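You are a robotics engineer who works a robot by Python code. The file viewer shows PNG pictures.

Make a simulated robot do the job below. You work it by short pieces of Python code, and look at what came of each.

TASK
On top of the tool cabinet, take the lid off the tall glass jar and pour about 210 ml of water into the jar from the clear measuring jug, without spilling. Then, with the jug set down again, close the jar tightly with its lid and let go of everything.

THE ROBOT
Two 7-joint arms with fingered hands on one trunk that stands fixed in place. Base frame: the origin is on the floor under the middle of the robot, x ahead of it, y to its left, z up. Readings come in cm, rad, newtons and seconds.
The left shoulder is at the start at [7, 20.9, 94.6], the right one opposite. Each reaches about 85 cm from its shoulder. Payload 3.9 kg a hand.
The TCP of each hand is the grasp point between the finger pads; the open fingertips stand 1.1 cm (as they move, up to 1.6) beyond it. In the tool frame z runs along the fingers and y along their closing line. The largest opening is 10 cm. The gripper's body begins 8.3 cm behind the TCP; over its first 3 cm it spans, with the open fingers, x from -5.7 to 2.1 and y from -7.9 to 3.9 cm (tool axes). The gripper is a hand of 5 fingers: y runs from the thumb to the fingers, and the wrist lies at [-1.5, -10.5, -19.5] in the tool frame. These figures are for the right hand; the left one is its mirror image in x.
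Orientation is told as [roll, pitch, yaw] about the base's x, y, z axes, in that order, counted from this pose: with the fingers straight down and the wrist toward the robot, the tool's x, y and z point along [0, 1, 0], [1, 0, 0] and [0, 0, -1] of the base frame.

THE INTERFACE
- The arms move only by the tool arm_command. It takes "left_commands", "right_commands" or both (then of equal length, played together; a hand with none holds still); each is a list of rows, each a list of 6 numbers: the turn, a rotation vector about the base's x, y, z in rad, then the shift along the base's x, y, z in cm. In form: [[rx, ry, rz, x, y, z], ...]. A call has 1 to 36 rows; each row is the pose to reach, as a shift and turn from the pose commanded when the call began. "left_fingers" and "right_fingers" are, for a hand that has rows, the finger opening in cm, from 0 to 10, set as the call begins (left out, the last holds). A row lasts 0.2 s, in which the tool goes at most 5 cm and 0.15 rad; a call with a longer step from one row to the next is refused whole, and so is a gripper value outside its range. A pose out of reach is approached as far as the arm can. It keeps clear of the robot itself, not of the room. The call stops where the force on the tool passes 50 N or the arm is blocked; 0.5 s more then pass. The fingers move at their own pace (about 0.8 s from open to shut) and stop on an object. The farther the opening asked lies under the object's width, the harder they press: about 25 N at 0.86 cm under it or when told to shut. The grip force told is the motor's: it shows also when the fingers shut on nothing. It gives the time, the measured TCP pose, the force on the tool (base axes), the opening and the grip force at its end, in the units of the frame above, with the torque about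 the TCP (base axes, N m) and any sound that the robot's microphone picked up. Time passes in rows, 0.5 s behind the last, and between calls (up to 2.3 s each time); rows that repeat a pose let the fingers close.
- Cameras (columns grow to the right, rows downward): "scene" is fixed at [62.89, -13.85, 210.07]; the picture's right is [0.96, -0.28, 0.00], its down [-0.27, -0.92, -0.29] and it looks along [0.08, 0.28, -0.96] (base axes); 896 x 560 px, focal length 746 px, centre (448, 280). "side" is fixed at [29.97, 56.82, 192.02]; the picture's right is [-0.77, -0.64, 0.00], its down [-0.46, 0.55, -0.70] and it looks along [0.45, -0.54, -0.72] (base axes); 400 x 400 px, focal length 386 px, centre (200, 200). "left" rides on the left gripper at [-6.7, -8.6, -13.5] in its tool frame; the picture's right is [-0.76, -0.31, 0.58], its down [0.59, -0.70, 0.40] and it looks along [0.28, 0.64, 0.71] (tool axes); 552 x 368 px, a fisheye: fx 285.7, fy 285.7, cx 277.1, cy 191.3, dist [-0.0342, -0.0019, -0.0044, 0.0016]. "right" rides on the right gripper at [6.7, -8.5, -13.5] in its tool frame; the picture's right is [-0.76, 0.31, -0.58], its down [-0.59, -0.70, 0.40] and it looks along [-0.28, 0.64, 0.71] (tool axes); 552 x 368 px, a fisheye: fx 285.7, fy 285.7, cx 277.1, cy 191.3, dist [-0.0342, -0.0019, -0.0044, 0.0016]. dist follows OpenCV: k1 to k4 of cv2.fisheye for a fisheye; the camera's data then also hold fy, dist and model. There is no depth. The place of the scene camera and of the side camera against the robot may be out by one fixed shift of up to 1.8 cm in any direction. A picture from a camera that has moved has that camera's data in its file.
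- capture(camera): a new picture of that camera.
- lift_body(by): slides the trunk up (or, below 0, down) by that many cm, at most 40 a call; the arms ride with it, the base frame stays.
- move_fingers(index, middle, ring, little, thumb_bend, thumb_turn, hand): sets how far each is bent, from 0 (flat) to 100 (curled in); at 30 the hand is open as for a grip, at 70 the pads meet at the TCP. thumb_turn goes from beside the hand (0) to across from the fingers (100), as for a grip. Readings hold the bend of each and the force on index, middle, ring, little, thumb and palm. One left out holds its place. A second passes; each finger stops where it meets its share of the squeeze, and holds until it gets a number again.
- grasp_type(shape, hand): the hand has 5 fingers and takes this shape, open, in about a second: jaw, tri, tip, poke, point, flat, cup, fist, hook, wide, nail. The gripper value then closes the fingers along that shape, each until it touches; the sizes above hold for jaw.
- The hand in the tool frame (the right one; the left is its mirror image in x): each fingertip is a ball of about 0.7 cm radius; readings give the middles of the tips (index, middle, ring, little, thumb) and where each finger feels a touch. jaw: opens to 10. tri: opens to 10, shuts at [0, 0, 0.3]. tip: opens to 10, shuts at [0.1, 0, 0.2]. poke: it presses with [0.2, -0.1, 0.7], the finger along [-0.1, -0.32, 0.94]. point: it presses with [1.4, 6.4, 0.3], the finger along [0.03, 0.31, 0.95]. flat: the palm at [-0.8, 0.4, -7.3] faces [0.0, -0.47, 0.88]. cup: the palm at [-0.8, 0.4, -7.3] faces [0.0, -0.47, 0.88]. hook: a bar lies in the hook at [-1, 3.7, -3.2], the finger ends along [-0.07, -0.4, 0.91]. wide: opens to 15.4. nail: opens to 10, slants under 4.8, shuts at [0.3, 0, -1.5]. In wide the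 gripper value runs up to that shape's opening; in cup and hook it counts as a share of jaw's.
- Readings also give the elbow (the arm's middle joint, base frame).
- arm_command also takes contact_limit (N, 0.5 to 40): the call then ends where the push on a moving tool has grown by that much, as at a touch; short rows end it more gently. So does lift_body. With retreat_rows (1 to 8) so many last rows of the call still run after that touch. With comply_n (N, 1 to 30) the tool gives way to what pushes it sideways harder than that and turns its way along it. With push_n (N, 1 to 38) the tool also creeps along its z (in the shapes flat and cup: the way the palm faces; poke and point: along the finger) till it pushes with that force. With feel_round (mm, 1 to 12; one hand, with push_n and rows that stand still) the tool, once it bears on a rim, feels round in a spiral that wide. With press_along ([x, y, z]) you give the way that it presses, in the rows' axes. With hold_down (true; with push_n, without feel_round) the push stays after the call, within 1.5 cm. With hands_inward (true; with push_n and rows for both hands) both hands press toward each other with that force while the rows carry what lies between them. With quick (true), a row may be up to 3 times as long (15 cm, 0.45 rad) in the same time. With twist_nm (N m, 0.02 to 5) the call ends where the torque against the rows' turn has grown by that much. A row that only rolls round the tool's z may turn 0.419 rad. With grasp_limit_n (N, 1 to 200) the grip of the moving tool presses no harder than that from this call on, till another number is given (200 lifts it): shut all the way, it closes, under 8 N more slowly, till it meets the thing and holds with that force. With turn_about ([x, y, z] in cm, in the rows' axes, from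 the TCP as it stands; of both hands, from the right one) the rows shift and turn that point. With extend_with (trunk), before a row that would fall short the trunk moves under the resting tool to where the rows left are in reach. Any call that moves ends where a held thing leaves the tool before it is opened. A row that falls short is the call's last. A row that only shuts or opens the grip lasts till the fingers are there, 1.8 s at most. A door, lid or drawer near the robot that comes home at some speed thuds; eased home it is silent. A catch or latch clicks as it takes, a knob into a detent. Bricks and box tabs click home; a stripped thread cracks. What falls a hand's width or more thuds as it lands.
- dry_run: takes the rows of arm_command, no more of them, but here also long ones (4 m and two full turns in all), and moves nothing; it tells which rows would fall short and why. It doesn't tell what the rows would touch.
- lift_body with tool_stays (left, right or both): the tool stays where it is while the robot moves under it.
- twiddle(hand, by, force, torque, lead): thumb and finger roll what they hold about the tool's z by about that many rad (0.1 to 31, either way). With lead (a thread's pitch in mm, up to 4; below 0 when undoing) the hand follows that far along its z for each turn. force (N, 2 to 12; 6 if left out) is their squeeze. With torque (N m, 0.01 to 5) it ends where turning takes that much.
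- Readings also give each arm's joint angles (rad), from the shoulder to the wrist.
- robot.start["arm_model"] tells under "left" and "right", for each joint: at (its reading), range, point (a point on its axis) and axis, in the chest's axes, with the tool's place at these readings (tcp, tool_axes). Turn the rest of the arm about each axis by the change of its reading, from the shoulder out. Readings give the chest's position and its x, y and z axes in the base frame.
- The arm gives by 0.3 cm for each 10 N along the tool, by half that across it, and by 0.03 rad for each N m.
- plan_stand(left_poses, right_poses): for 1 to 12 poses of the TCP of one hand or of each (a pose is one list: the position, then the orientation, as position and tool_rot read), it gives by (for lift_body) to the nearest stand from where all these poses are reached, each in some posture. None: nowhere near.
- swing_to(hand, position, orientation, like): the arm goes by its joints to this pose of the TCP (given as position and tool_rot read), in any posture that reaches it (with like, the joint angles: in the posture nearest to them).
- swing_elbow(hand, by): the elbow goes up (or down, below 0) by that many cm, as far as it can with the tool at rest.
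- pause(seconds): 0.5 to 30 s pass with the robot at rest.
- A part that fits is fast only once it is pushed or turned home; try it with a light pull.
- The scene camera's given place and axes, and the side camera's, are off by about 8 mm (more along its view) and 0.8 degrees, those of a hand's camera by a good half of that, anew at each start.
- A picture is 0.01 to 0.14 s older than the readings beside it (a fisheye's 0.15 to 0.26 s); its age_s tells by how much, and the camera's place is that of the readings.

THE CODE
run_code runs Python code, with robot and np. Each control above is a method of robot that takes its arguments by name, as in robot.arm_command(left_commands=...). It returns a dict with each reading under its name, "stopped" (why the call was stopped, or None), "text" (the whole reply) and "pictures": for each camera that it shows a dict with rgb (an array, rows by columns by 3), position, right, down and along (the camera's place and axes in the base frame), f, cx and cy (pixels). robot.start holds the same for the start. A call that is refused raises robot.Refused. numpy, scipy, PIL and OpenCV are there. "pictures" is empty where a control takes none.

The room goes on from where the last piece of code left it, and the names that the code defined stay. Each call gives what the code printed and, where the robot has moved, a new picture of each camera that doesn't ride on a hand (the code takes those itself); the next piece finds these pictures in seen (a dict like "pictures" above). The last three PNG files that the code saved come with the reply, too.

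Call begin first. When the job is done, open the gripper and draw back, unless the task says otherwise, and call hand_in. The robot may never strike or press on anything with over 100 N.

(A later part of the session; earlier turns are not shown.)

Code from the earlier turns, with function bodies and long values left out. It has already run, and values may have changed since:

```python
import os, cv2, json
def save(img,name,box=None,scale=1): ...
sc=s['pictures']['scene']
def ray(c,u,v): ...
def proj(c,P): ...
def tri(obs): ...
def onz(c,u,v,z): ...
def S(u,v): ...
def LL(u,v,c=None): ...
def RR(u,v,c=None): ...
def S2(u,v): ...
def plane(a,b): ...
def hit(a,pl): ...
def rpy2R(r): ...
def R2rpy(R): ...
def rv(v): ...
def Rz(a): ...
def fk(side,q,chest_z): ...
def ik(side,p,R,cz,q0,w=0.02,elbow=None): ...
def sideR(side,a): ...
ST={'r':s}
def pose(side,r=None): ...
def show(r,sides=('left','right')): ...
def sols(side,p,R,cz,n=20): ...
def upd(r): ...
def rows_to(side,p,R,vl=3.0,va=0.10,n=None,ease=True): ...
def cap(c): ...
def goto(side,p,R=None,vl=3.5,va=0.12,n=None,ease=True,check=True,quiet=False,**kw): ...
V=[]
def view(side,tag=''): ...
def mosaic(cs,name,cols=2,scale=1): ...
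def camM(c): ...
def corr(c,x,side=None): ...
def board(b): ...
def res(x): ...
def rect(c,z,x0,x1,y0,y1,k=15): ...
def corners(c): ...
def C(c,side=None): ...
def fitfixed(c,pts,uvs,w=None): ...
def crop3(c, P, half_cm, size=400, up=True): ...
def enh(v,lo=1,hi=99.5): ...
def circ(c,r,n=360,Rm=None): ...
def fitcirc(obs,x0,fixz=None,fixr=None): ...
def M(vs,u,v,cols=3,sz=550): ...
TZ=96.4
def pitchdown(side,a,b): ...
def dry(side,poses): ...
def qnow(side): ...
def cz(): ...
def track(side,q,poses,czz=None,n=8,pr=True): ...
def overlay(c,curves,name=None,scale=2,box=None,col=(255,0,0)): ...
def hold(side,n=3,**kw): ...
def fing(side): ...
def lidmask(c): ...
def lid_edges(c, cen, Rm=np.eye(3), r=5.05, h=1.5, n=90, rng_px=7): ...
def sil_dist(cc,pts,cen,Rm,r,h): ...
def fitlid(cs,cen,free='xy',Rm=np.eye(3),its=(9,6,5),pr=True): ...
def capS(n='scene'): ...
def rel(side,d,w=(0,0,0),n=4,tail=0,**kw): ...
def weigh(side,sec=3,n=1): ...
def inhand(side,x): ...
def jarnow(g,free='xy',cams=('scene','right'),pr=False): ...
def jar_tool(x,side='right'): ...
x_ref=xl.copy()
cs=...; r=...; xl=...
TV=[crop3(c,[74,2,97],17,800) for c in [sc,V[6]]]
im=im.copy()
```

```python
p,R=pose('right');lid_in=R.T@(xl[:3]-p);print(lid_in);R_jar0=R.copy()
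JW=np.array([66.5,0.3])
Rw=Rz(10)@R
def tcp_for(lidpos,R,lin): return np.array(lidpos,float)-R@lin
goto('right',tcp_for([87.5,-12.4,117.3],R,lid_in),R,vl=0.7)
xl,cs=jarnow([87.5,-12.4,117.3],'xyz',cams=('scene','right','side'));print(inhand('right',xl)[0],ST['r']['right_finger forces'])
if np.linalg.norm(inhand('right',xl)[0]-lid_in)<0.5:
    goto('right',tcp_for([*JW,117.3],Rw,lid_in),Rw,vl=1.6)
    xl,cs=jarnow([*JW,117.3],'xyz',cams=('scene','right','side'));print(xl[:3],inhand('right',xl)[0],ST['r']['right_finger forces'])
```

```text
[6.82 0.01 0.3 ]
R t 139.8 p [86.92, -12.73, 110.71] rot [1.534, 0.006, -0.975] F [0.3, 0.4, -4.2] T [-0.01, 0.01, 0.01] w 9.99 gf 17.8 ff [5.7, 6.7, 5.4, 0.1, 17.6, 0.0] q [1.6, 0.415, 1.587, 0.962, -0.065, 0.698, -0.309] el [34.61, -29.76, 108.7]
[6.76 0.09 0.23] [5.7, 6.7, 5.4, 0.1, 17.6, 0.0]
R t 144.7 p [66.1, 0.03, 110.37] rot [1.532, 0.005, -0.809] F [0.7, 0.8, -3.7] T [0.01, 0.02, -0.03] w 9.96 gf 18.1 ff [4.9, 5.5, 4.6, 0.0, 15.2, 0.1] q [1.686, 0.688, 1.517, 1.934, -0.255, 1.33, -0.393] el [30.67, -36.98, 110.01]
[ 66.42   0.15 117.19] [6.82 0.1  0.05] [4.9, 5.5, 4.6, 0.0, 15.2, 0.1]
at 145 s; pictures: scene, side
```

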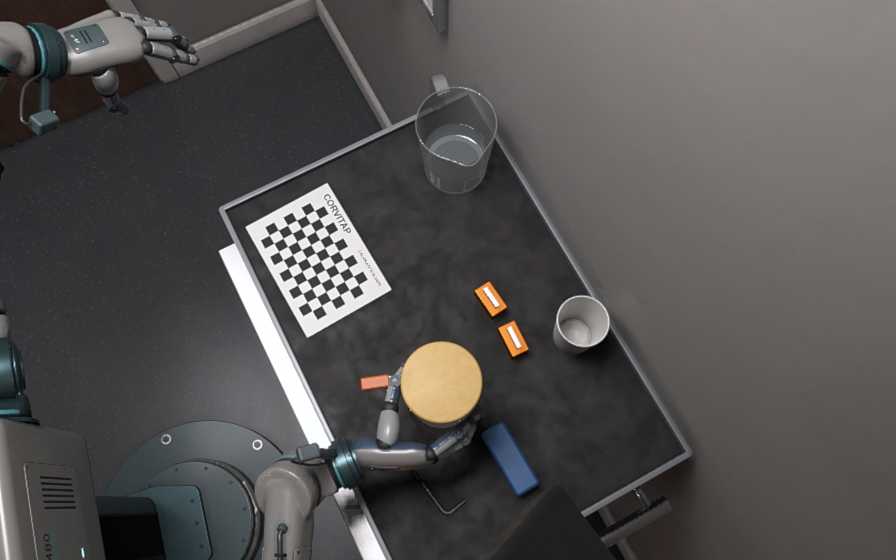

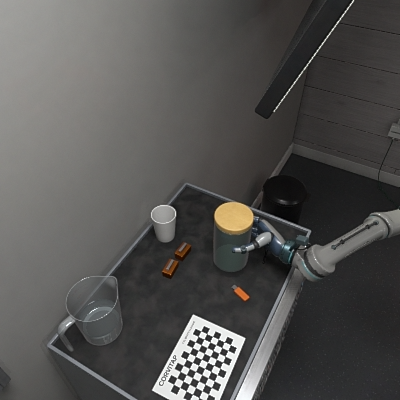

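```python
r=rel('right',[0,0,-2.7],n=6);show(r,('right',))
r=rel('right',[0,0,-1.3],n=13,contact_limit=3.5);show(r,('right',))
print(weigh('right',1.5))
xl,cs=jarnow([*JW,113.7],'xyz',cams=('scene','right','side'),pr=True);fing('right')
r=hold('right',4,right_fingers=0,grasp_limit_n=6);print(r['right_finger forces'],r['right_mean force'])
for i in range(5):
    r=rel('right',[0,0,-0.3],n=2,tail=3)
    print(r['time_s'],r['right_position'],r['right_mean force'],r['right_finger forces'],sum(r['right_finger forces']))
    if r['right_mean force'][2]>16: break
```

```text
R t 146.3 p [66.27, -0.06, 107.77] rot [1.535, 0.005, -0.809] F [-0.8, -0.3, -4.0] T [-0.01, 0.03, 0.0] w 9.96 gf 18.8 ff [4.9, 5.7, 5.1, 0.0, 15.7, 0.1] q [1.648, 0.682, 1.48, 1.93, -0.326, 1.33, -0.34] el [31.17, -36.51, 109.02]
STOPPED stopped in row 11 (right hand): the force on the tool changed by as much as was asked; the commanded pose now lies on the row's line, as far along as the tool got
R t 148.9 p [66.18, -0.0, 107.0] rot [1.532, 0.003, -0.807] F [-0.4, -0.5, -2.3] T [-0.06, -0.07, -0.01] w 9.96 gf 18.4 ff [4.6, 5.4, 5.0, 0.0, 15.2, 0.0] q [1.639, 0.684, 1.468, 1.934, -0.347, 1.332, -0.328] el [30.81, -36.73, 108.76]
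[[ 0.05 -0.08 -2.63]]
lid [66.388, 0.145, 113.874, 0.0, 0.0, 4.95, 1.5] n [90, 74, 90] mad 0.50
right w 9.96 gf 18.8 bend [32.0, 33.0, 32.0, 29.0, 31.0, 98.0] ff [4.7, 5.4, 4.9, 0.0, 15.2, 0.0] tips [[0.56, 5.53, -0.05], [-1.09, 5.29, 0.47], [-2.93, 5.52, 0.13], [-4.36, 5.46, -2.12], [-0.13, -5.52, 0.33]]
right_touch [[0.7, 4.85, -0.51], [-1.12, 4.9, 0.04], [-2.83, 4.78, -0.37], None, [-0.15, -5.0, 0.42]]
[4.2, 2.1, 1.9, 0.0, 7.4, 0.1] [-0.22, 0.25, -3.13]
152.8 [66.11, 0.07, 106.78] [0.24, -0.65, 2.07] [4.1, 1.3, 2.1, 0.0, 5.9, 0.0] 13.4
153.9 [66.04, -0.05, 106.73] [1.1, -0.66, 4.66] [3.7, 1.2, 1.0, 0.0, 5.0, 0.0] 10.9
155.0 [66.07, -0.08, 106.56] [0.08, -0.1, 7.27] [3.2, 1.5, 0.6, 0.0, 5.1, 0.0] 10.4
156.1 [65.99, -0.02, 106.26] [-0.3, -1.37, 7.59] [2.9, 1.7, 1.5, 0.0, 5.0, 0.1] 11.2
157.2 [65.95, 0.02, 105.98] [-0.63, -1.85, 7.35] [3.0, 1.6, 1.5, 0.1, 5.1, 0.0] 11.299999999999999
at 157 s; pictures: scene, side
```

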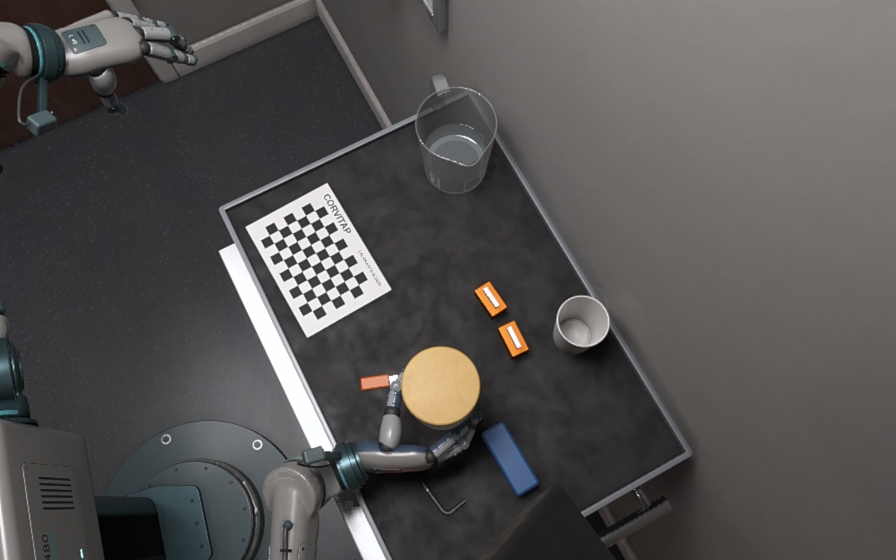

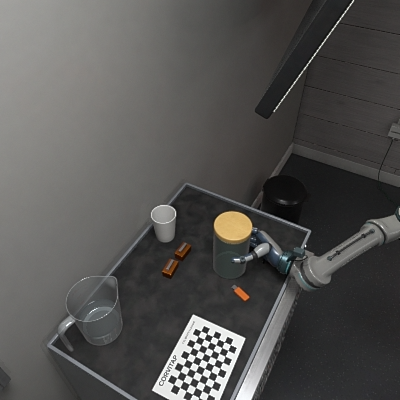

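```python
r=rel('right',[0,0,0.7],n=3,tail=1);print(r['right_mean force'])
r=hold('right',4,right_fingers=14)
p,R=pose('right')
goto('right',p-9*R[:,2]+[0,0,2],R,vl=2)
goto('right',[56,-18,120],R)
xl,cs=jarnow([66.4,0.1,113.7],'xyz',cams=('scene','right','side'),pr=True)
JW=xl[:2].copy()
# posture planning
def topR(side,yaw): return rpy2R([0,0,np.radians(yaw)])
for czz in (107.7,113,118):
    print('chest',czz)
    track('right',qnow('right'),[([58,-12,124],topR('right',20)),([*JW,120],topR('right',20)),([*JW,113.2],topR('right',20)),([*JW,122],topR('right',20)),([52,-20,122],topR('right',20))],czz)
print('left')
for q,e in sols('left',[*JW,106.5],pitchdown('left',-55,2),113,8): print(q,e)
```

```text
Traceback (most recent call last):
  File "code31", line 2, in <module>
    r=rel('right',[0,0,0.7],n=3,tail=1);print(r['right_mean force'])
                                              ~^^^^^^^^^^^^^^^^^^^^
KeyError: 'right_mean force'
at 158 s; pictures: scene, side
```

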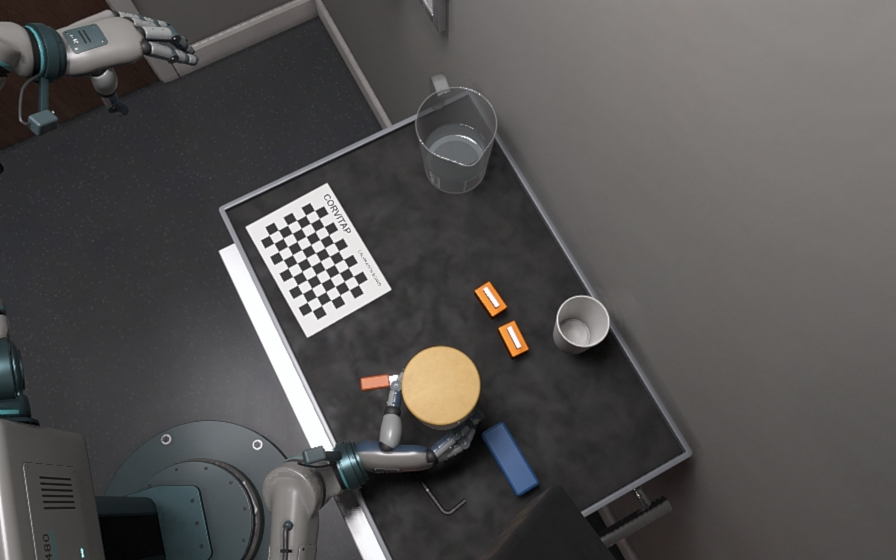

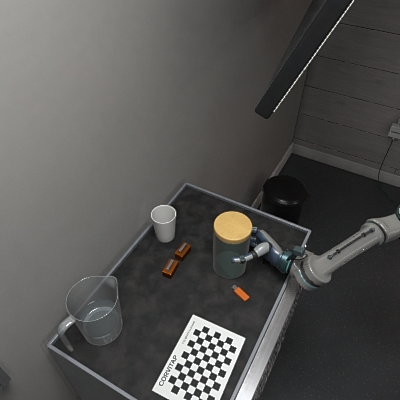

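```python
print(weigh('right',1))
r=hold('right',4,right_fingers=14)
p,R=pose('right')
goto('right',p-9*R[:,2]+[0,0,2],R,vl=2)
goto('right',[56,-18,120],R)
xl,cs=jarnow([66.4,0.1,113.7],'xyz',cams=('scene','right','side'),pr=True)
JW=xl[:2].copy()
def topR(side,yaw): return rpy2R([0,0,np.radians(yaw)])
for czz in (107.7,113,118):
    print('chest',czz)
    track('right',qnow('right'),[([58,-12,124],topR('right',20)),([*JW,120],topR('right',20)),([*JW,113.2],topR('right',20)),([*JW,122],topR('right',20)),([52,-20,122],topR('right',20))],czz)
print('left')
for q,e in sols('left',[*JW,106.5],pitchdown('left',-55,2),113,8): print(q,e)
```

```text
[[-0.7   0.33 -1.19]]
R t 163.4 p [59.52, -6.23, 108.62] rot [1.533, 0.002, -0.809] F [0.5, 0.8, 0.2] T [0.02, 0.02, -0.01] w 13.99 gf 0.0 ff [0.1, 0.0, 0.0, 0.1, 0.0, 0.1] q [1.71, 0.984, 1.443, 2.257, -0.323, 1.356, -0.354] el [25.59, -43.43, 109.76]
R t 165.5 p [56.09, -17.92, 119.95] rot [1.533, 0.002, -0.809] F [-0.1, 0.5, 0.6] T [0.01, -0.02, -0.04] w 13.99 gf 0.1 ff [0.0, 0.0, 0.0, 0.1, 0.0, 0.0] q [1.93, 1.414, 1.616, 2.335, 0.3, 1.033, -0.644] el [13.9, -49.01, 110.15]
lid [66.387, 0.238, 113.891, 0.0, 0.0, 4.95, 1.5] n [90, 58, 90] mad 0.42
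chest 107.7
[ 58 -12 124] err 4.17 [ 2.62  0.64  1.1   1.47  1.57  1.41 -2.98] el [ 20.49 -35.91 128.45] wr [ 44.88 -15.88 140.61]
[ 66.4   0.2 120. ] err 3.92 [ 2.34  0.24  1.19  1.04  1.57  1.33 -2.98] el [ 28.28 -25.   126.91] wr [ 53.37  -4.71 137.02]
[ 66.4   0.2 113.2] err 3.17 [ 2.27  0.26  1.17  1.11  1.57  1.27 -2.98] el [ 29.66 -25.73 125.07] wr [ 55.27  -4.65 131.65]
[ 66.4   0.2 122. ] err 4.00 [ 2.36  0.23  1.19  1.02  1.57  1.34 -2.98] el [ 27.88 -24.75 127.39] wr [ 52.79  -4.76 138.51]
[ 52 -20 122] err 4.81 [ 2.88  0.9   0.89  1.77  1.57  1.41 -2.98] el [ 13.89 -41.93 126.36] wr [ 38.95 -22.74 138.5 ]
chest 113
[ 58 -12 124] err 2.67 [ 2.57  0.68  1.07  1.55  1.57  1.35 -2.98] el [ 21.19 -36.93 132.49] wr [ 46.17 -16.12 141.79]
[ 66.4   0.2 120. ] err 2.42 [ 2.28  0.26  1.17  1.1   1.57  1.29 -2.98] el [ 29.35 -25.59 130.81] wr [ 54.86  -4.65 138.17]
[ 66.4   0.2 113.2] err 1.75 [ 2.2   0.28  1.15  1.15  1.57  1.22 -2.98] el [ 30.77 -26.16 128.68] wr [ 56.65  -4.73 132.49]
[ 66.4   0.2 122. ] err 2.50 [ 2.31  0.25  1.18  1.08  1.57  1.3  -2.98] el [ 28.94 -25.38 131.36] wr [ 54.31  -4.66 139.77]
[ 52 -20 122] err 3.41 [ 2.87  0.94  0.82  1.86  1.57  1.33 -2.98] el [ 14.03 -42.82 130.54] wr [ 40.   -23.12 139.55]
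chest 118
[ 58 -12 124] err 1.36 [ 2.52  0.71  1.05  1.62  1.56  1.3  -2.98] el [ 21.92 -37.79 136.17] wr [ 47.35 -16.47 142.69]
[ 66.4   0.2 120. ] err 1.11 [ 2.22  0.27  1.16  1.14  1.57  1.24 -2.98] el [ 30.39 -26.03 134.28] wr [ 56.19  -4.69 139.04]
[ 66.4   0.2 113.2] err 0.54 [ 2.14  0.31  1.12  1.23  1.54  1.13 -2.9 ] el [ 31.53 -26.99 132.14] wr [ 57.01  -4.77 132.69]
[ 66.4   0.2 122. ] err 1.21 [ 2.25  0.27  1.16  1.12  1.57  1.26 -2.98] el [ 29.97 -25.87 134.92] wr [ 55.67  -4.66 140.72]
[ 52 -20 122] err 2.18 [ 2.85  0.97  0.75  1.93  1.57  1.25 -2.98] el [ 14.23 -43.53 134.52] wr [ 40.94 -23.63 140.36]
left
[ 2.19  0.42  0.63  1.89 -0.47  1.09  0.61] [ 30.34  31.02 126.83]
[ 1.61  0.76  1.32  1.89 -0.47  0.97 -0.01] [ 29.86  38.66 113.12]
[-1.13  2.55 -2.28  1.89 -0.48  1.04  0.37] [ 30.55  35.18 121.93]
[ 2.11  0.51  0.74  1.89 -0.47  1.07  0.49] [ 30.51  33.31 124.46]
[ 1.58  0.77  1.36  1.89 -0.47  0.96 -0.03] [ 29.78  38.76 112.53]
at 165 s; pictures: scene, side
```

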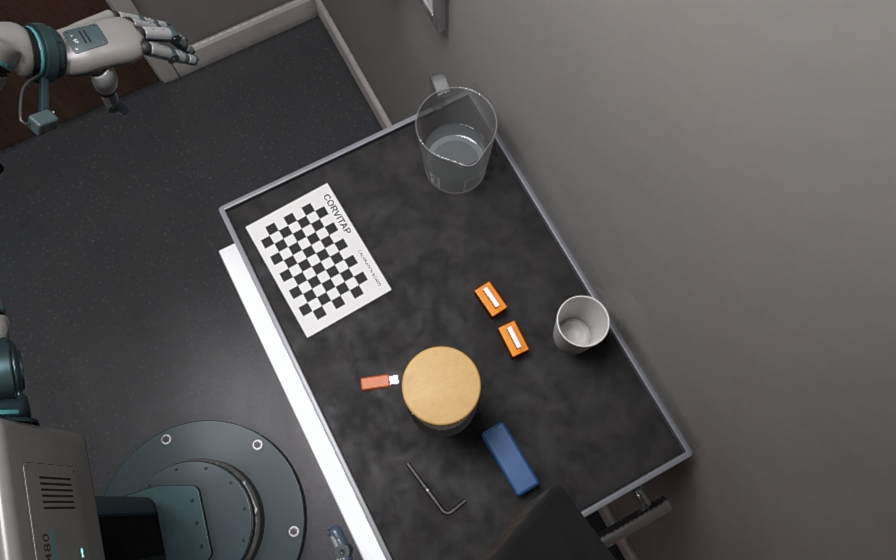

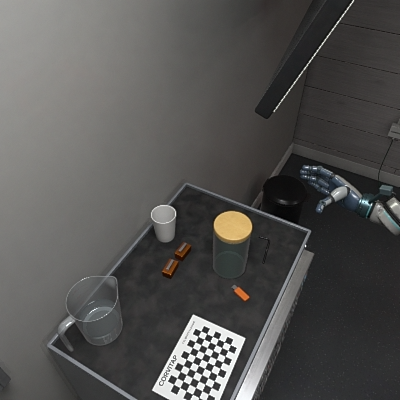

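```python
czz=113
LIP0=np.array([79.55,29.6,110.4]);H0=np.array([79.9,46.0,105.5]);RH0=pitchdown('left',0,3)
def pourpose(lip,psi,th,Hp=H0,HR=RH0):
    Rm=Rz(psi)@rv([np.radians(th),0,0]);return np.array(lip,float)+Rm@(Hp-LIP0),Rm@HR
seq=[([*JW,106.5],pitchdown('left',-55,2)),([56,22,112],pitchdown('left',-40,2)),(H0-[10,0,-1],RH0),(H0,RH0),(H0+[0,0,6],RH0)]
for psi in (0,-20):
  sq=seq+[pourpose([66.4,12,118],psi,0),pourpose([66.4,8,118],psi,40),pourpose([66.4,3,116],psi,65),pourpose([66.4,2,115],psi,85)]
  for q0 in ([1.6,0.76,1.32,1.89,-0.47,0.97,0],[1.6,0.76,1.32,1.89,-2.8,-0.97,-2.5],[1.6,0.76,1.32,1.89,2.8,-0.97,-2.5]):
    q,e=ik('left',np.array(sq[0][0]),sq[0][1],czz,np.array(q0));print('psi',psi,'start',q,e)
    if e<0.1: track('left',q,sq,czz)
print('right')
q,e=ik('right',np.array([52,-16,124.]),topR('right',20),czz,np.array([2.6,0.8,1.3,1.7,-0.8,-1.8,1.4]));print(q,e)
track('right',q,[([58,-12,124],topR('right',20)),([*JW,120],topR('right',20)),([*JW,113.2],topR('right',20)),([*JW,122],topR('right',20)),([52,-20,122],topR('right',20))],czz);
```

```text
psi 0 start [ 1.61  0.76  1.32  1.89 -0.47  0.97 -0.01] 4.0713582445954224e-07
[ 66.4   0.2 106.5] err 0.00 [ 1.61  0.76  1.32  1.89 -0.47  0.97 -0.01] el [ 29.86  38.66 113.14] wr [ 46.57  10.21 105.68]
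[ 56  22 112] err 0.00 [ 1.76  1.58  1.32  2.42 -0.3   0.92 -0.23] el [  9.72  49.71 112.76] wr [ 34.27  26.5  111.18]
[ 69.9  46.  106.5] err 0.00 [ 1.67  1.23  1.26  1.68 -0.42  1.29 -0.17] el [ 19.41  47.04 113.29] wr [ 50.35  35.49 106.02]
[ 79.9  46.  105.5] err 0.00 [ 1.58  0.87  1.31  1.14 -0.3   1.07 -0.06] el [ 27.81  41.01 112.4 ] wr [ 60.35  35.49 105.02]
[ 79.9  46.  111.5] err 0.00 [ 1.68  0.89  1.33  1.18 -0.2   1.07 -0.21] el [ 27.26  41.52 114.51] wr [ 60.35  35.49 111.02]
[ 66.8  28.4 113.1] err 0.00 [ 1.87  0.97  1.21  1.94 -0.45  1.92 -0.49] el [ 25.11  43.01 117.58] wr [ 47.2   17.89 112.62]
[ 66.8  23.7 124.8] err 0.00 [ 2.13  0.87  1.07  1.93 -0.67  1.89 -1.03] el [ 25.25  41.2  122.62] wr [ 47.2   15.96 117.66]
[ 66.8  14.4 128.8] err 0.00 [ 2.21  0.67  1.01  1.87 -0.74  1.85 -1.31] el [ 27.32  36.78 126.15] wr [ 47.2   10.36 119.06]
[ 66.8   8.3 130.9] err 0.00 [ 2.27  0.57  0.98  1.83 -0.72  1.68 -1.48] el [ 27.64  34.32 128.23] wr [ 47.2    7.87 120.39]
psi 0 start [ 2.48 -0.34  0.11  1.89 -2.84 -1.18 -1.06] 0.0006364508456533375
[ 66.4   0.2 106.5] err 0.00 [ 2.48 -0.34  0.11  1.89 -2.84 -1.18 -1.06] el [ 25.99  10.98 132.51] wr [ 46.57  10.21 105.68]
[ 56  22 112] err 1.08 [ 2.75 -0.38 -0.27  2.43 -2.84 -1.48 -0.66] el [ 20.    10.89 136.88] wr [ 34.17  25.63 109.95]
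[ 69.9  46.  106.5] err 0.61 [ 2.15 -0.24 -0.64  1.68 -2.43 -0.82 -1.07] el [ 32.11  15.69 126.49] wr [ 50.35  35.49 106.02]
[ 79.9  46.  105.5] err 0.00 [ 1.88 -0.15 -0.73  1.14 -2.17 -0.54 -1.43] el [ 35.07  18.55 119.77] wr [ 60.35  35.48 105.02]
[ 79.9  46.  111.5] err 0.00 [ 2.   -0.17 -0.76  1.18 -2.23 -0.44 -1.46] el [ 34.03  17.94 122.99] wr [ 60.35  35.48 111.02]
[ 66.8  28.4 113.1] err 0.00 [ 2.62 -0.38 -0.13  1.94 -1.91 -0.93 -1.64] el [ 22.86  10.5  134.91] wr [ 47.2   17.88 112.62]
[ 66.8  23.7 124.8] err 0.00 [ 2.76 -0.38 -0.08  1.93 -1.98 -1.27 -2.09] el [ 19.85  10.36 136.74] wr [ 47.2   15.96 117.66]
[ 66.8  14.4 128.8] err 0.00 [ 2.8  -0.38  0.07  1.87 -2.04 -1.46 -2.45] el [ 18.64   9.95 137.17] wr [ 47.2   10.36 119.06]
[ 66.8   8.3 130.9] err 0.00 [ 2.83 -0.38  0.13  1.83 -2.2  -1.49 -2.73] el [ 18.02   9.79 137.38] wr [ 47.2    7.87 120.39]
psi 0 start [ 1.1   0.76  1.81  1.83  2.84 -0.79 -2.83] 2.761535750463804
psi -20 start [ 1.61  0.76  1.32  1.89 -0.47  0.97 -0.01] 4.0713582445954224e-07
[ 66.4   0.2 106.5] err 0.00 [ 1.61  0.76  1.32  1.89 -0.47  0.97 -0.01] el [ 29.86  38.66 113.14] wr [ 46.57  10.21 105.68]
[ 56  22 112] err 0.00 [ 1.76  1.58  1.32  2.42 -0.3   0.92 -0.23] el [  9.72  49.71 112.76] wr [ 34.27  26.5  111.18]
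[ 69.9  46.  106.5] err 0.00 [ 1.67  1.23  1.26  1.68 -0.42  1.29 -0.17] el [ 19.41  47.04 113.29] wr [ 50.35  35.49 106.02]
[ 79.9  46.  105.5] err 0.00 [ 1.58  0.87  1.31  1.14 -0.3   1.07 -0.06] el [ 27.81  41.01 112.4 ] wr [ 60.35  35.49 105.02]
[ 79.9  46.  111.5] err 0.00 [ 1.68  0.89  1.33  1.18 -0.2   1.07 -0.21] el [ 27.26  41.52 114.51] wr [ 60.35  35.49 111.02]
[ 72.3  27.3 113.1] err 0.00 [ 1.76  1.05  1.33  1.81 -0.27  1.22 -0.28] el [ 23.56  44.5  115.53] wr [ 50.37  24.1  112.62]
[ 72.1  22.6 124.8] err 0.00 [ 1.93  0.97  1.26  1.77 -0.6   1.2  -0.65] el [ 24.65  43.13 118.65] wr [ 51.08  22.05 117.66]
[ 70.6  13.6 128.8] err 0.00 [ 2.    0.83  1.22  1.76 -0.79  1.23 -0.9 ] el [ 26.95  40.3  120.97] wr [ 50.88  16.48 119.06]
[ 68.9   7.8 130.9] err 0.00 [ 2.07  0.77  1.18  1.76 -0.89  1.14 -1.06] el [ 27.48  38.87 122.76] wr [ 50.37  14.08 120.39]
psi -20 start [ 2.48 -0.34  0.11  1.89 -2.84 -1.18 -1.06] 0.0006364508456533375
[ 66.4   0.2 106.5] err 0.00 [ 2.48 -0.34  0.11  1.89 -2.84 -1.18 -1.06] el [ 25.99  10.98 132.51] wr [ 46.57  10.21 105.68]
[ 56  22 112] err 1.08 [ 2.75 -0.38 -0.27  2.43 -2.84 -1.48 -0.66] el [ 20.    10.89 136.88] wr [ 34.17  25.63 109.95]
[ 69.9  46.  106.5] err 0.61 [ 2.15 -0.24 -0.64  1.68 -2.43 -0.82 -1.07] el [ 32.11  15.69 126.49] wr [ 50.35  35.49 106.02]
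[ 79.9  46.  105.5] err 0.00 [ 1.88 -0.15 -0.73  1.14 -2.17 -0.54 -1.43] el [ 35.07  18.55 119.77] wr [ 60.35  35.48 105.02]
[ 79.9  46.  111.5] err 0.00 [ 2.   -0.17 -0.76  1.18 -2.23 -0.44 -1.46] el [ 34.03  17.94 122.99] wr [ 60.35  35.48 111.02]
[ 72.3  27.3 113.1] err 0.00 [ 2.47 -0.38 -0.36  1.81 -2.65 -0.81 -1.08] el [ 26.18  11.26 132.46] wr [ 50.37  24.09 112.62]
[ 72.1  22.6 124.8] err 0.00 [ 2.58 -0.38 -0.31  1.77 -2.51 -1.15 -1.63] el [ 23.85  11.01 134.4 ] wr [ 51.08  22.05 117.66]
[ 70.6  13.6 128.8] err 0.00 [ 2.66 -0.38 -0.15  1.76 -2.48 -1.38 -2.01] el [ 21.96  10.56 135.56] wr [ 50.88  16.48 119.06]
[ 68.9   7.8 130.9] err 0.00 [ 2.72 -0.38 -0.08  1.76 -2.59 -1.5  -2.25] el [ 20.73  10.37 136.24] wr [ 50.37  14.08 120.39]
psi -20 start [ 1.1   0.76  1.81  1.83  2.84 -0.79 -2.83] 2.761535750463804
right
[ 2.43  0.9   1.38  1.65 -0.75 -1.7   0.96] 1.4975312407048766e-05
[ 58 -12 124] err 0.00 [ 2.33  0.68  1.39  1.4  -0.8  -1.63  0.89] el [ 25.   -36.63 129.33] wr [ 48.63 -17.01 143.49]
[ 66.4   0.2 120. ] err 0.00 [ 2.15  0.2   1.38  0.9  -0.88 -1.5   0.81] el [ 31.43 -23.83 128.27] wr [ 57.01  -4.77 139.49]
[ 66.4   0.2 113.2] err 0.00 [ 2.09  0.3   1.32  1.12 -1.   -1.34  0.87] el [ 31.97 -26.63 126.5 ] wr [ 57.01  -4.77 132.69]
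[ 66.4   0.2 122. ] err 0.00 [ 2.16  0.16  1.4   0.81 -0.84 -1.56  0.79] el [ 31.27 -22.59 128.71] wr [ 57.01  -4.77 141.49]
[ 52 -20 122] err 0.00 [ 2.4   1.01  1.38  1.7  -0.78 -1.7   0.9 ] el [ 19.38 -43.79 125.67] wr [ 42.63 -25.01 141.49]
at 165 s; pictures: none, as the robot has not moved
```

```python
r=upd(robot.lift_body(by=5.3,tool_stays='both'));show(r);print(r['chest position'])
def swingpath(side,p,R,qg):
    q0=qnow(side);q1,e=ik(side,np.array(p,float),R,cz(),np.array(qg));print(side,q1,e);sg=1 if side=='right' else -1
    for t in np.linspace(0,1,9):
        P,Rr,pts,_=fk(side,q0+(q1-q0)*t,cz());print(round(t,2),P,'cam',P+Rr@[6.7*sg,-8.5,-13.5],'tip',P+Rr@[-3*sg,8.5,-2],'wr',pts[5],'el',pts[3])
    return q1
pR=[47,-18,121];RR_=rpy2R([0,-0.2,0.35]);qR=swingpath('right',pR,RR_,[2.5,0.9,1.35,1.8,-0.85,-1.65,1.1])
pL=[56,44,120];RL_=pitchdown('left',-15,10);qL=swingpath('left',pL,RL_,[1.9,1.4,1.3,2.1,-0.3,1.0,-0.3])
```

```text
L t 167.0 p [42.21, 47.88, 121.94] rot [0.004, -0.199, 0.305] F [-0.6, 0.0, -0.9] T [0.04, 0.0, -0.01] w 9.97 gf 0.1 ff [0.0, 0.1, 0.0, 0.0, 0.0, 0.0] q [2.613, 1.662, 1.435, 1.89, -1.066, -2.108, 1.133] el [7.5, 50.04, 112.58]
R t 167.0 p [56.09, -17.92, 119.95] rot [1.533, 0.002, -0.809] F [-0.4, -0.4, 0.1] T [0.04, 0.0, 0.03] w 13.99 gf 0.1 ff [0.0, 0.0, 0.1, 0.0, 0.0, 0.0] q [1.798, 1.459, 1.583, 2.396, 0.098, 0.991, -0.501] el [12.95, -49.29, 113.8]
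[0.02, 0.06, 112.51]
right [ 2.5   1.23  1.38  2.06 -0.95 -1.53  1.01] 1.629747831282354e-05
0.0 [ 56.07 -17.88 120.01] cam [ 40.64 -20.92 127.23] tip [ 60.42 -25.47 117.06] wr [ 34.68 -23.78 119.26] el [ 12.99 -49.17 113.93]
0.12 [ 54.   -13.28 126.84] cam [ 38.26 -19.6  130.27] tip [ 60.48 -19.74 125.62] wr [ 35.29 -23.89 121.32] el [ 13.64 -48.98 114.63]
0.25 [ 50.22  -8.75 130.66] cam [ 35.87 -18.3  132.16] tip [ 58.06 -13.56 131.44] wr [ 35.74 -23.97 123.49] el [ 14.2  -48.77 115.45]
0.38 [ 46.2   -5.11 131.25] cam [ 33.86 -17.09 133.12] tip [ 54.62  -7.94 133.74] wr [ 36.   -24.04 125.75] el [ 14.65 -48.54 116.38]
0.5 [ 43.21  -3.11 129.23] cam [ 32.44 -15.99 133.42] tip [ 51.71  -4.   132.73] wr [ 36.07 -24.1  128.1 ] el [ 14.99 -48.28 117.4 ]
0.62 [ 42.03  -3.34 125.79] cam [ 31.75 -15.08 133.26] tip [ 50.44  -2.73 129.56] wr [ 35.94 -24.15 130.52] el [ 15.19 -48.   118.5 ]
0.75 [ 42.73  -6.03 122.41] cam [ 31.86 -14.53 132.85] tip [ 51.16  -4.75 125.97] wr [ 35.58 -24.2  132.99] el [ 15.24 -47.7  119.67]
0.88 [ 44.75 -11.09 120.49] cam [ 32.78 -14.58 132.49] tip [ 53.29 -10.08 123.86] wr [ 35.01 -24.24 135.49] el [ 15.14 -47.38 120.88]
1.0 [ 47. -18. 121.] cam [ 34.36 -15.48 132.54] tip [ 55.48 -18.1  124.65] wr [ 34.19 -24.27 138.01] el [ 14.89 -47.03 122.11]
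left [ 1.96  1.78  1.51  2.19  0.27  1.09 -0.91] 4.901394543809989e-05
0.0 [ 42.07  47.93 121.97] cam [ 33.57  38.22 133.5 ] tip [ 48.72  53.18 125.63] wr [ 28.08  45.08 138.98] el [  7.5   49.83 112.57]
0.12 [ 44.83  38.2  122.09] cam [ 32.46  34.92 133.73] tip [ 52.68  41.43 125.73] wr [ 29.56  44.31 137.01] el [  7.24  49.83 112.21]
0.25 [ 45.6   30.23 125.04] cam [ 31.36  33.21 134.4 ] tip [ 53.48  32.27 129.4 ] wr [ 30.85  43.54 134.95] el [  6.93  49.83 111.89]
0.38 [ 45.83  25.69 129.91] cam [ 30.9   32.72 135.13] tip [ 53.12  28.05 135.05] wr [ 31.94  42.77 132.83] el [  6.57  49.82 111.62]
0.5 [ 46.86  25.3  134.9 ] cam [ 31.41  33.04 135.69] tip [ 53.37  29.33 140.06] wr [ 32.84  41.99 130.67] el [  6.16  49.8  111.4 ]
0.62 [ 49.34  28.67 137.75] cam [ 32.98  33.96 135.85] tip [ 54.9   34.92 141.67] wr [ 33.54  41.21 128.48] el [  5.73  49.78 111.25]
0.75 [ 52.79  34.32 136.49] cam [ 35.56  35.4  135.2 ] tip [ 56.96  42.39 138.15] wr [ 34.04  40.44 126.27] el [  5.26  49.75 111.16]
0.88 [ 55.67  40.14 130.29] cam [ 38.85  37.2  133.08] tip [ 57.86  49.07 129.47] wr [ 34.36  39.66 124.08] el [  4.77  49.72 111.14]
1.0 [ 56.  44. 120.] cam [ 42.08  38.93 128.94] tip [ 55.79  52.85 117.39] wr [ 34.48  38.88 121.91] el [  4.28  49.68 111.19]
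at 167 s; pictures: scene, side
```

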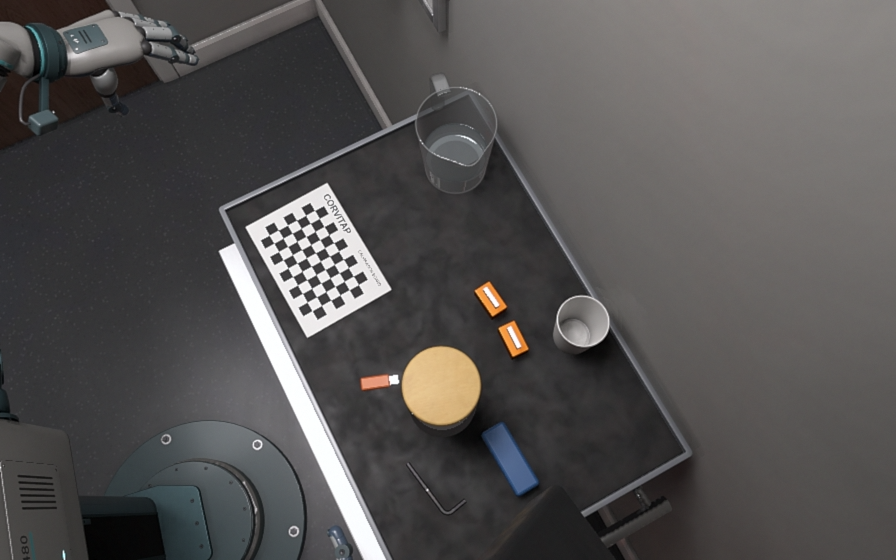

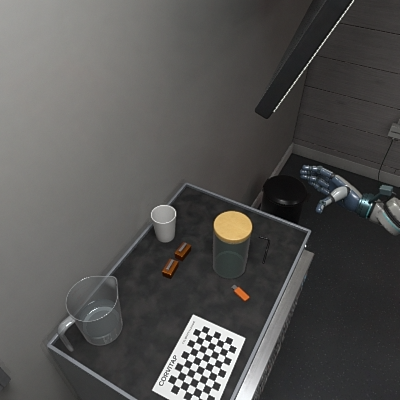

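```python
r=upd(robot.swing_to(hand='right',position=pR,orientation=R2rpy(RR_).tolist(),like=qR.tolist()));show(r,('right',))
r=upd(robot.swing_to(hand='left',position=pL,orientation=R2rpy(RL_).tolist(),like=qL.tolist()));show(r,('left',))
J2=[]
goto('left',[66,50,110],pitchdown('left',5,10));J2.append(view('left'))
goto('left',[68,52,104],pitchdown('left',5,12));J2.append(view('left'))
mosaic(J2,'a.png',scale=1.5)
mosaic([enh(crop3(c,[79.6,39,103.5],10,800)) for c in J2],'b.png')
```

```text
R t 170.5 p [47.01, -17.96, 120.97] rot [0.004, -0.197, 0.351] F [0.1, -0.4, -0.7] T [0.04, -0.04, 0.04] w 13.99 gf 0.2 ff [0.0, 0.0, 0.0, 0.1, 0.0, 0.0] q [2.557, 1.225, 1.312, 2.063, -0.939, -1.508, 0.995] el [14.6, -47.12, 122.59]
L t 174.6 p [56.07, 43.95, 119.91] rot [-1.396, 0.001, 1.306] F [0.2, -0.1, -0.8] T [-0.01, 0.0, 0.0] w 9.98 gf 0.1 ff [0.0, 0.0, 0.0, 0.0, 0.0, 0.1] q [0.782, 1.972, 2.515, 2.192, 0.307, 0.88, -0.473] el [1.9, 48.07, 121.52]
L t 176.3 p [65.83, 49.96, 110.02] rot [-1.4, -0.004, 1.661] F [-0.8, 0.0, -0.3] T [0.01, 0.01, -0.01] w 9.98 gf 0.1 ff [0.1, 0.0, 0.0, 0.0, 0.0, 0.0] q [0.983, 1.337, 2.199, 1.791, -0.325, 1.381, -0.646] el [15.29, 48.34, 109.4]
L t 177.9 p [68.1, 51.92, 104.12] rot [-1.365, -0.002, 1.66] F [0.2, -1.2, -0.1] T [-0.03, 0.0, 0.04] w 9.98 gf 0.1 ff [0.0, 0.0, 0.0, 0.0, 0.0, 0.0] q [0.951, 1.265, 2.135, 1.637, -0.354, 1.264, -0.541] el [17.08, 47.47, 107.95]
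at 178 s; pictures: scene, side, a.png, b.png
```

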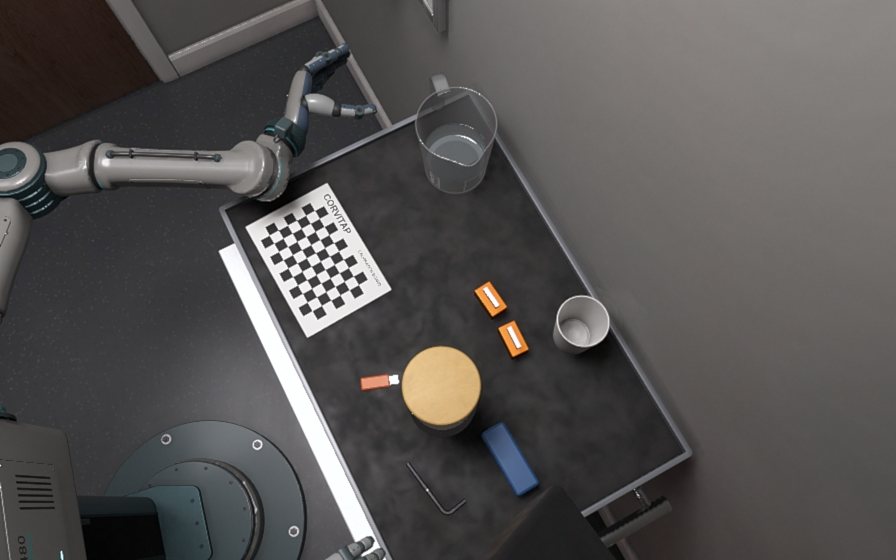

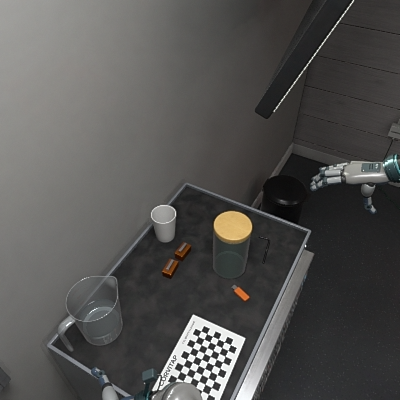

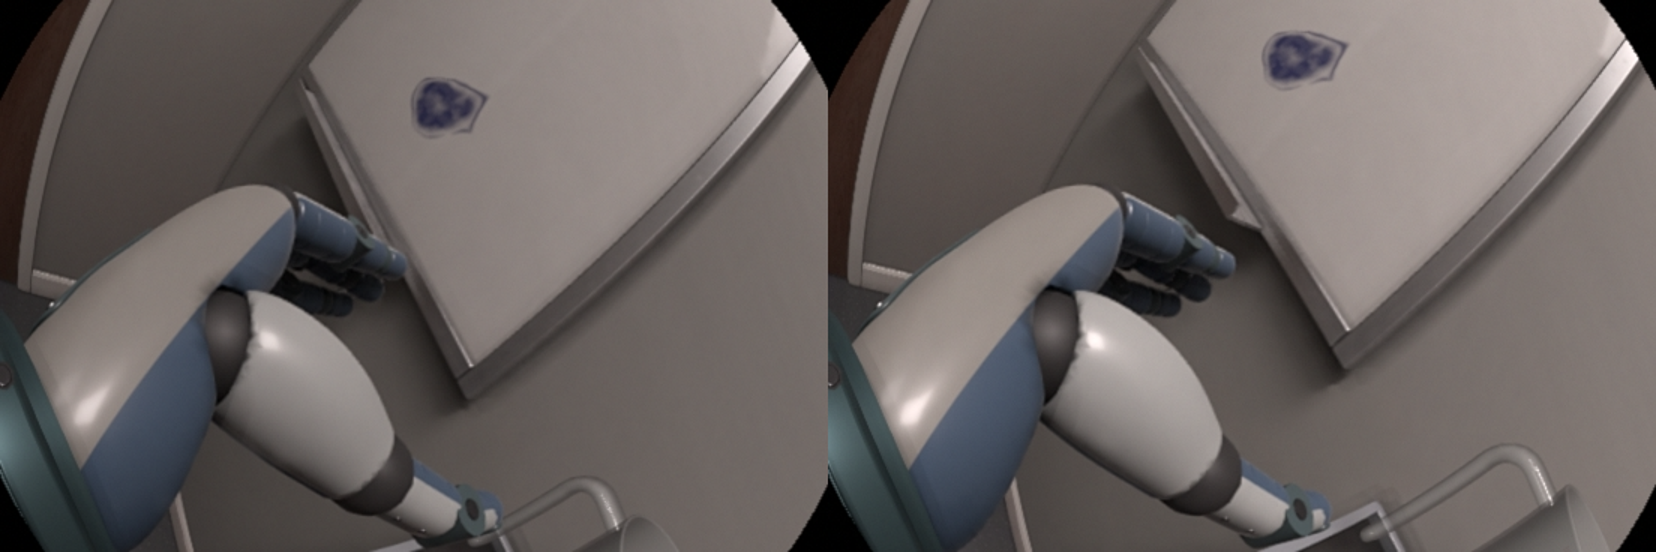

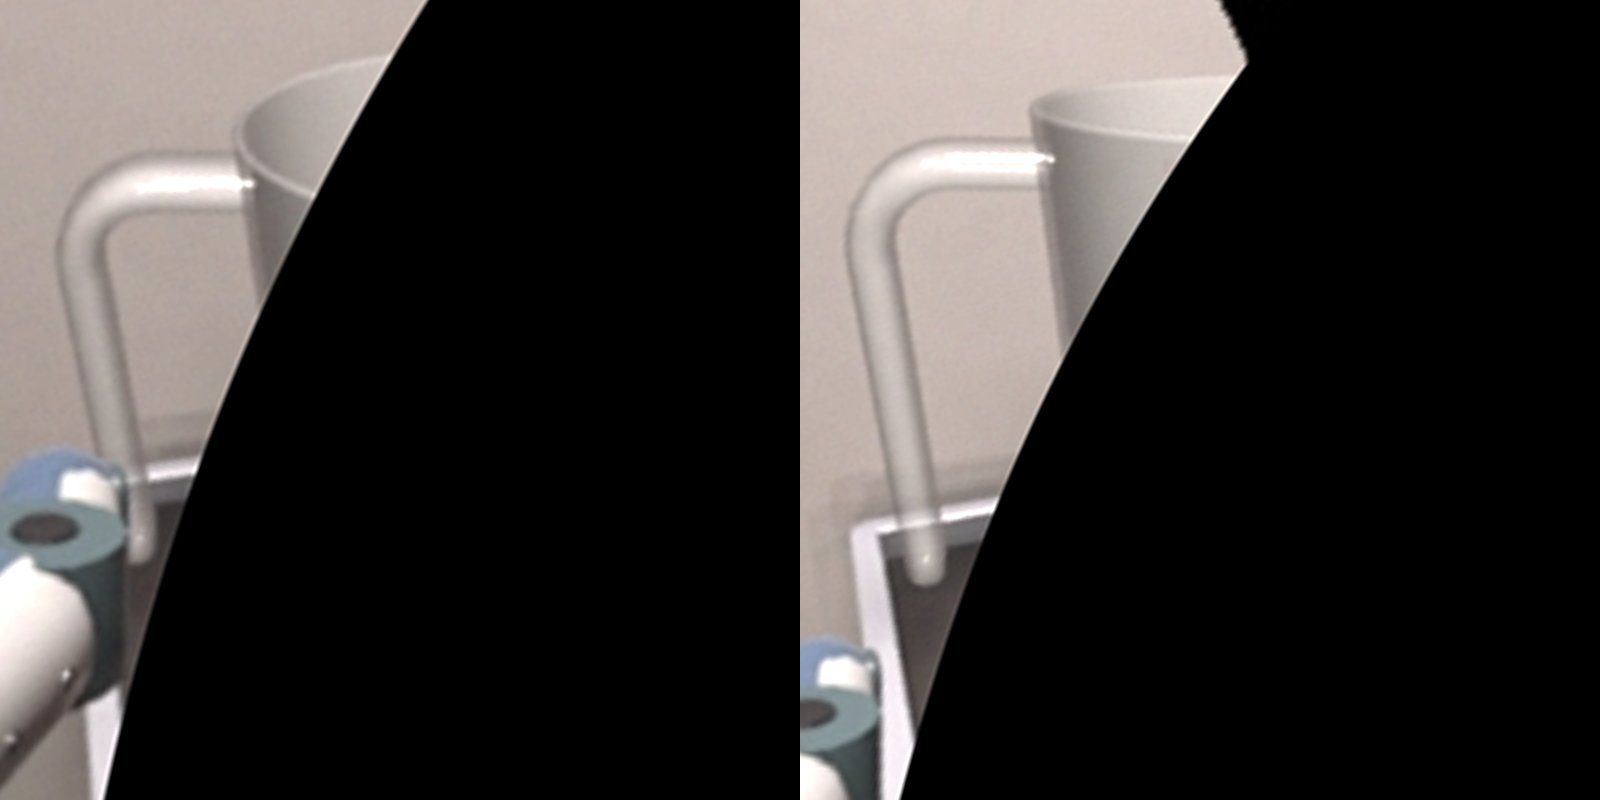

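```python
vv=[crop3(c,[79.6,39,103.5],10,800) for c in J2]
plx=(np.array([79.6,0,0]),np.array([1.,0,0]))
for n,(u,v) in dict(outer_top=(848,250),inner_top=(895,250),outer_mid=(875,400),inner_mid=(920,400),outer_bot=(905,550),inner_bot=(945,550),end=(927,585),armtop=(980,138),armbot=(980,188),body_top=(1032,112),body_mid=(1062,350)).items():
    print(n,hit(M(vv,u,v,2,800),plx))
goto('left',[66,44,110],pitchdown('left',-10,12),quiet=True)
goto('left',[67,35,106],pitchdown('left',-15,15));J2.append(view('left'))
TH=[]
goto('left',[66,36,108],pitchdown('left',0,0))
for w in (4,2.5,0.8):
    r=hold('left',4,left_fingers=w);fing('left');c=capS()
    p,R=pose('left')
    xs=np.arange(-16,4,1/25);ys=np.arange(12,-12,-1/25);X,Y=np.meshgrid(xs,ys);P=p+X.reshape(-1,1)*R[:,2]+Y.reshape(-1,1)*R[:,1]
    uv=proj(C(c),P).astype(np.float32).reshape(*X.shape,2);im=cv2.remap(np.asarray(c['rgb']).astype(np.uint8),uv[...,0],uv[...,1],cv2.INTER_CUBIC).copy()
    for g in range(-16,4,2): cv2.line(im,((g+16)*25,0),((g+16)*25,599),(0,200,0) if g else (255,0,0),1)
    for g in range(-12,12,2): cv2.line(im,(0,(12-g)*25),(499,(12-g)*25),(0,200,0) if g else (255,0,0),1)
    TH.append(im)
mosaic(TH,'b.png',cols=3)
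save(enh(crop3(J2[-1],[79.6,38,103.5],11,1000))['rgb'],'a.png')
```

```text
outer_top [ 79.6   46.83 107.7 ]
inner_top [ 79.6   45.84 107.66]
outer_mid [ 79.6   46.72 104.11]
inner_mid [ 79.6   45.71 104.03]
outer_bot [79.6  46.53 99.99]
inner_bot [79.6  45.56 99.87]
end [79.6  46.11 98.89]
armtop [ 79.6   43.8  110.01]
armbot [ 79.6   43.89 108.95]
body_top [ 79.6   42.66 110.53]
body_mid [ 79.6   42.33 105.05]
L t 181.1 p [66.93, 35.08, 105.94] rot [-1.313, -0.006, 1.305] F [-0.3, -0.5, -1.4] T [0.0, -0.01, -0.02] w 9.98 gf 0.0 ff [0.1, 0.0, 0.0, 0.1, 0.1, 0.1] q [1.035, 1.283, 2.072, 1.969, -0.232, 1.253, -0.672] el [16.87, 47.95, 108.61]
L t 182.9 p [65.96, 35.88, 107.97] rot [-1.569, 0.006, 1.573] F [0.4, 0.5, 0.4] T [0.02, 0.0, 0.03] w 9.98 gf 0.1 ff [0.1, 0.1, 0.0, 0.1, 0.0, 0.0] q [0.972, 1.14, 2.07, 1.946, -0.733, 1.665, -0.539] el [19.63, 46.02, 105.82]
left w 3.99 gf 0.1 bend [54.0, 54.0, 54.0, 54.0, 53.0, 100.0] ff [0.1, 0.1, 0.1, 0.0, 0.0, 0.1] tips [[-0.59, 2.69, 0.43], [1.07, 2.79, 0.41], [2.71, 2.75, -0.02], [4.29, 2.86, -1.1], [0.03, -2.68, 0.16]]
left w 2.59 gf 0.0 bend [61.0, 60.0, 60.0, 60.0, 60.0, 100.0] ff [0.1, 0.0, 0.0, 0.0, 0.0, 0.0] tips [[-0.57, 1.87, 0.42], [1.11, 1.98, 0.45], [2.74, 2.04, -0.01], [4.27, 2.14, -1.24], [-0.06, -1.97, 0.25]]
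left w 0.66 gf 0.0 bend [68.0, 68.0, 67.0, 67.0, 68.0, 100.0] ff [0.0, 0.1, 0.1, 0.0, 0.0, 0.0] tips [[-0.61, 0.93, 0.33], [0.98, 1.03, 0.39], [2.68, 1.06, -0.01], [4.23, 1.42, -1.23], [-0.07, -0.92, 0.23]]
at 188 s; pictures: scene, side, b.png, a.png
```

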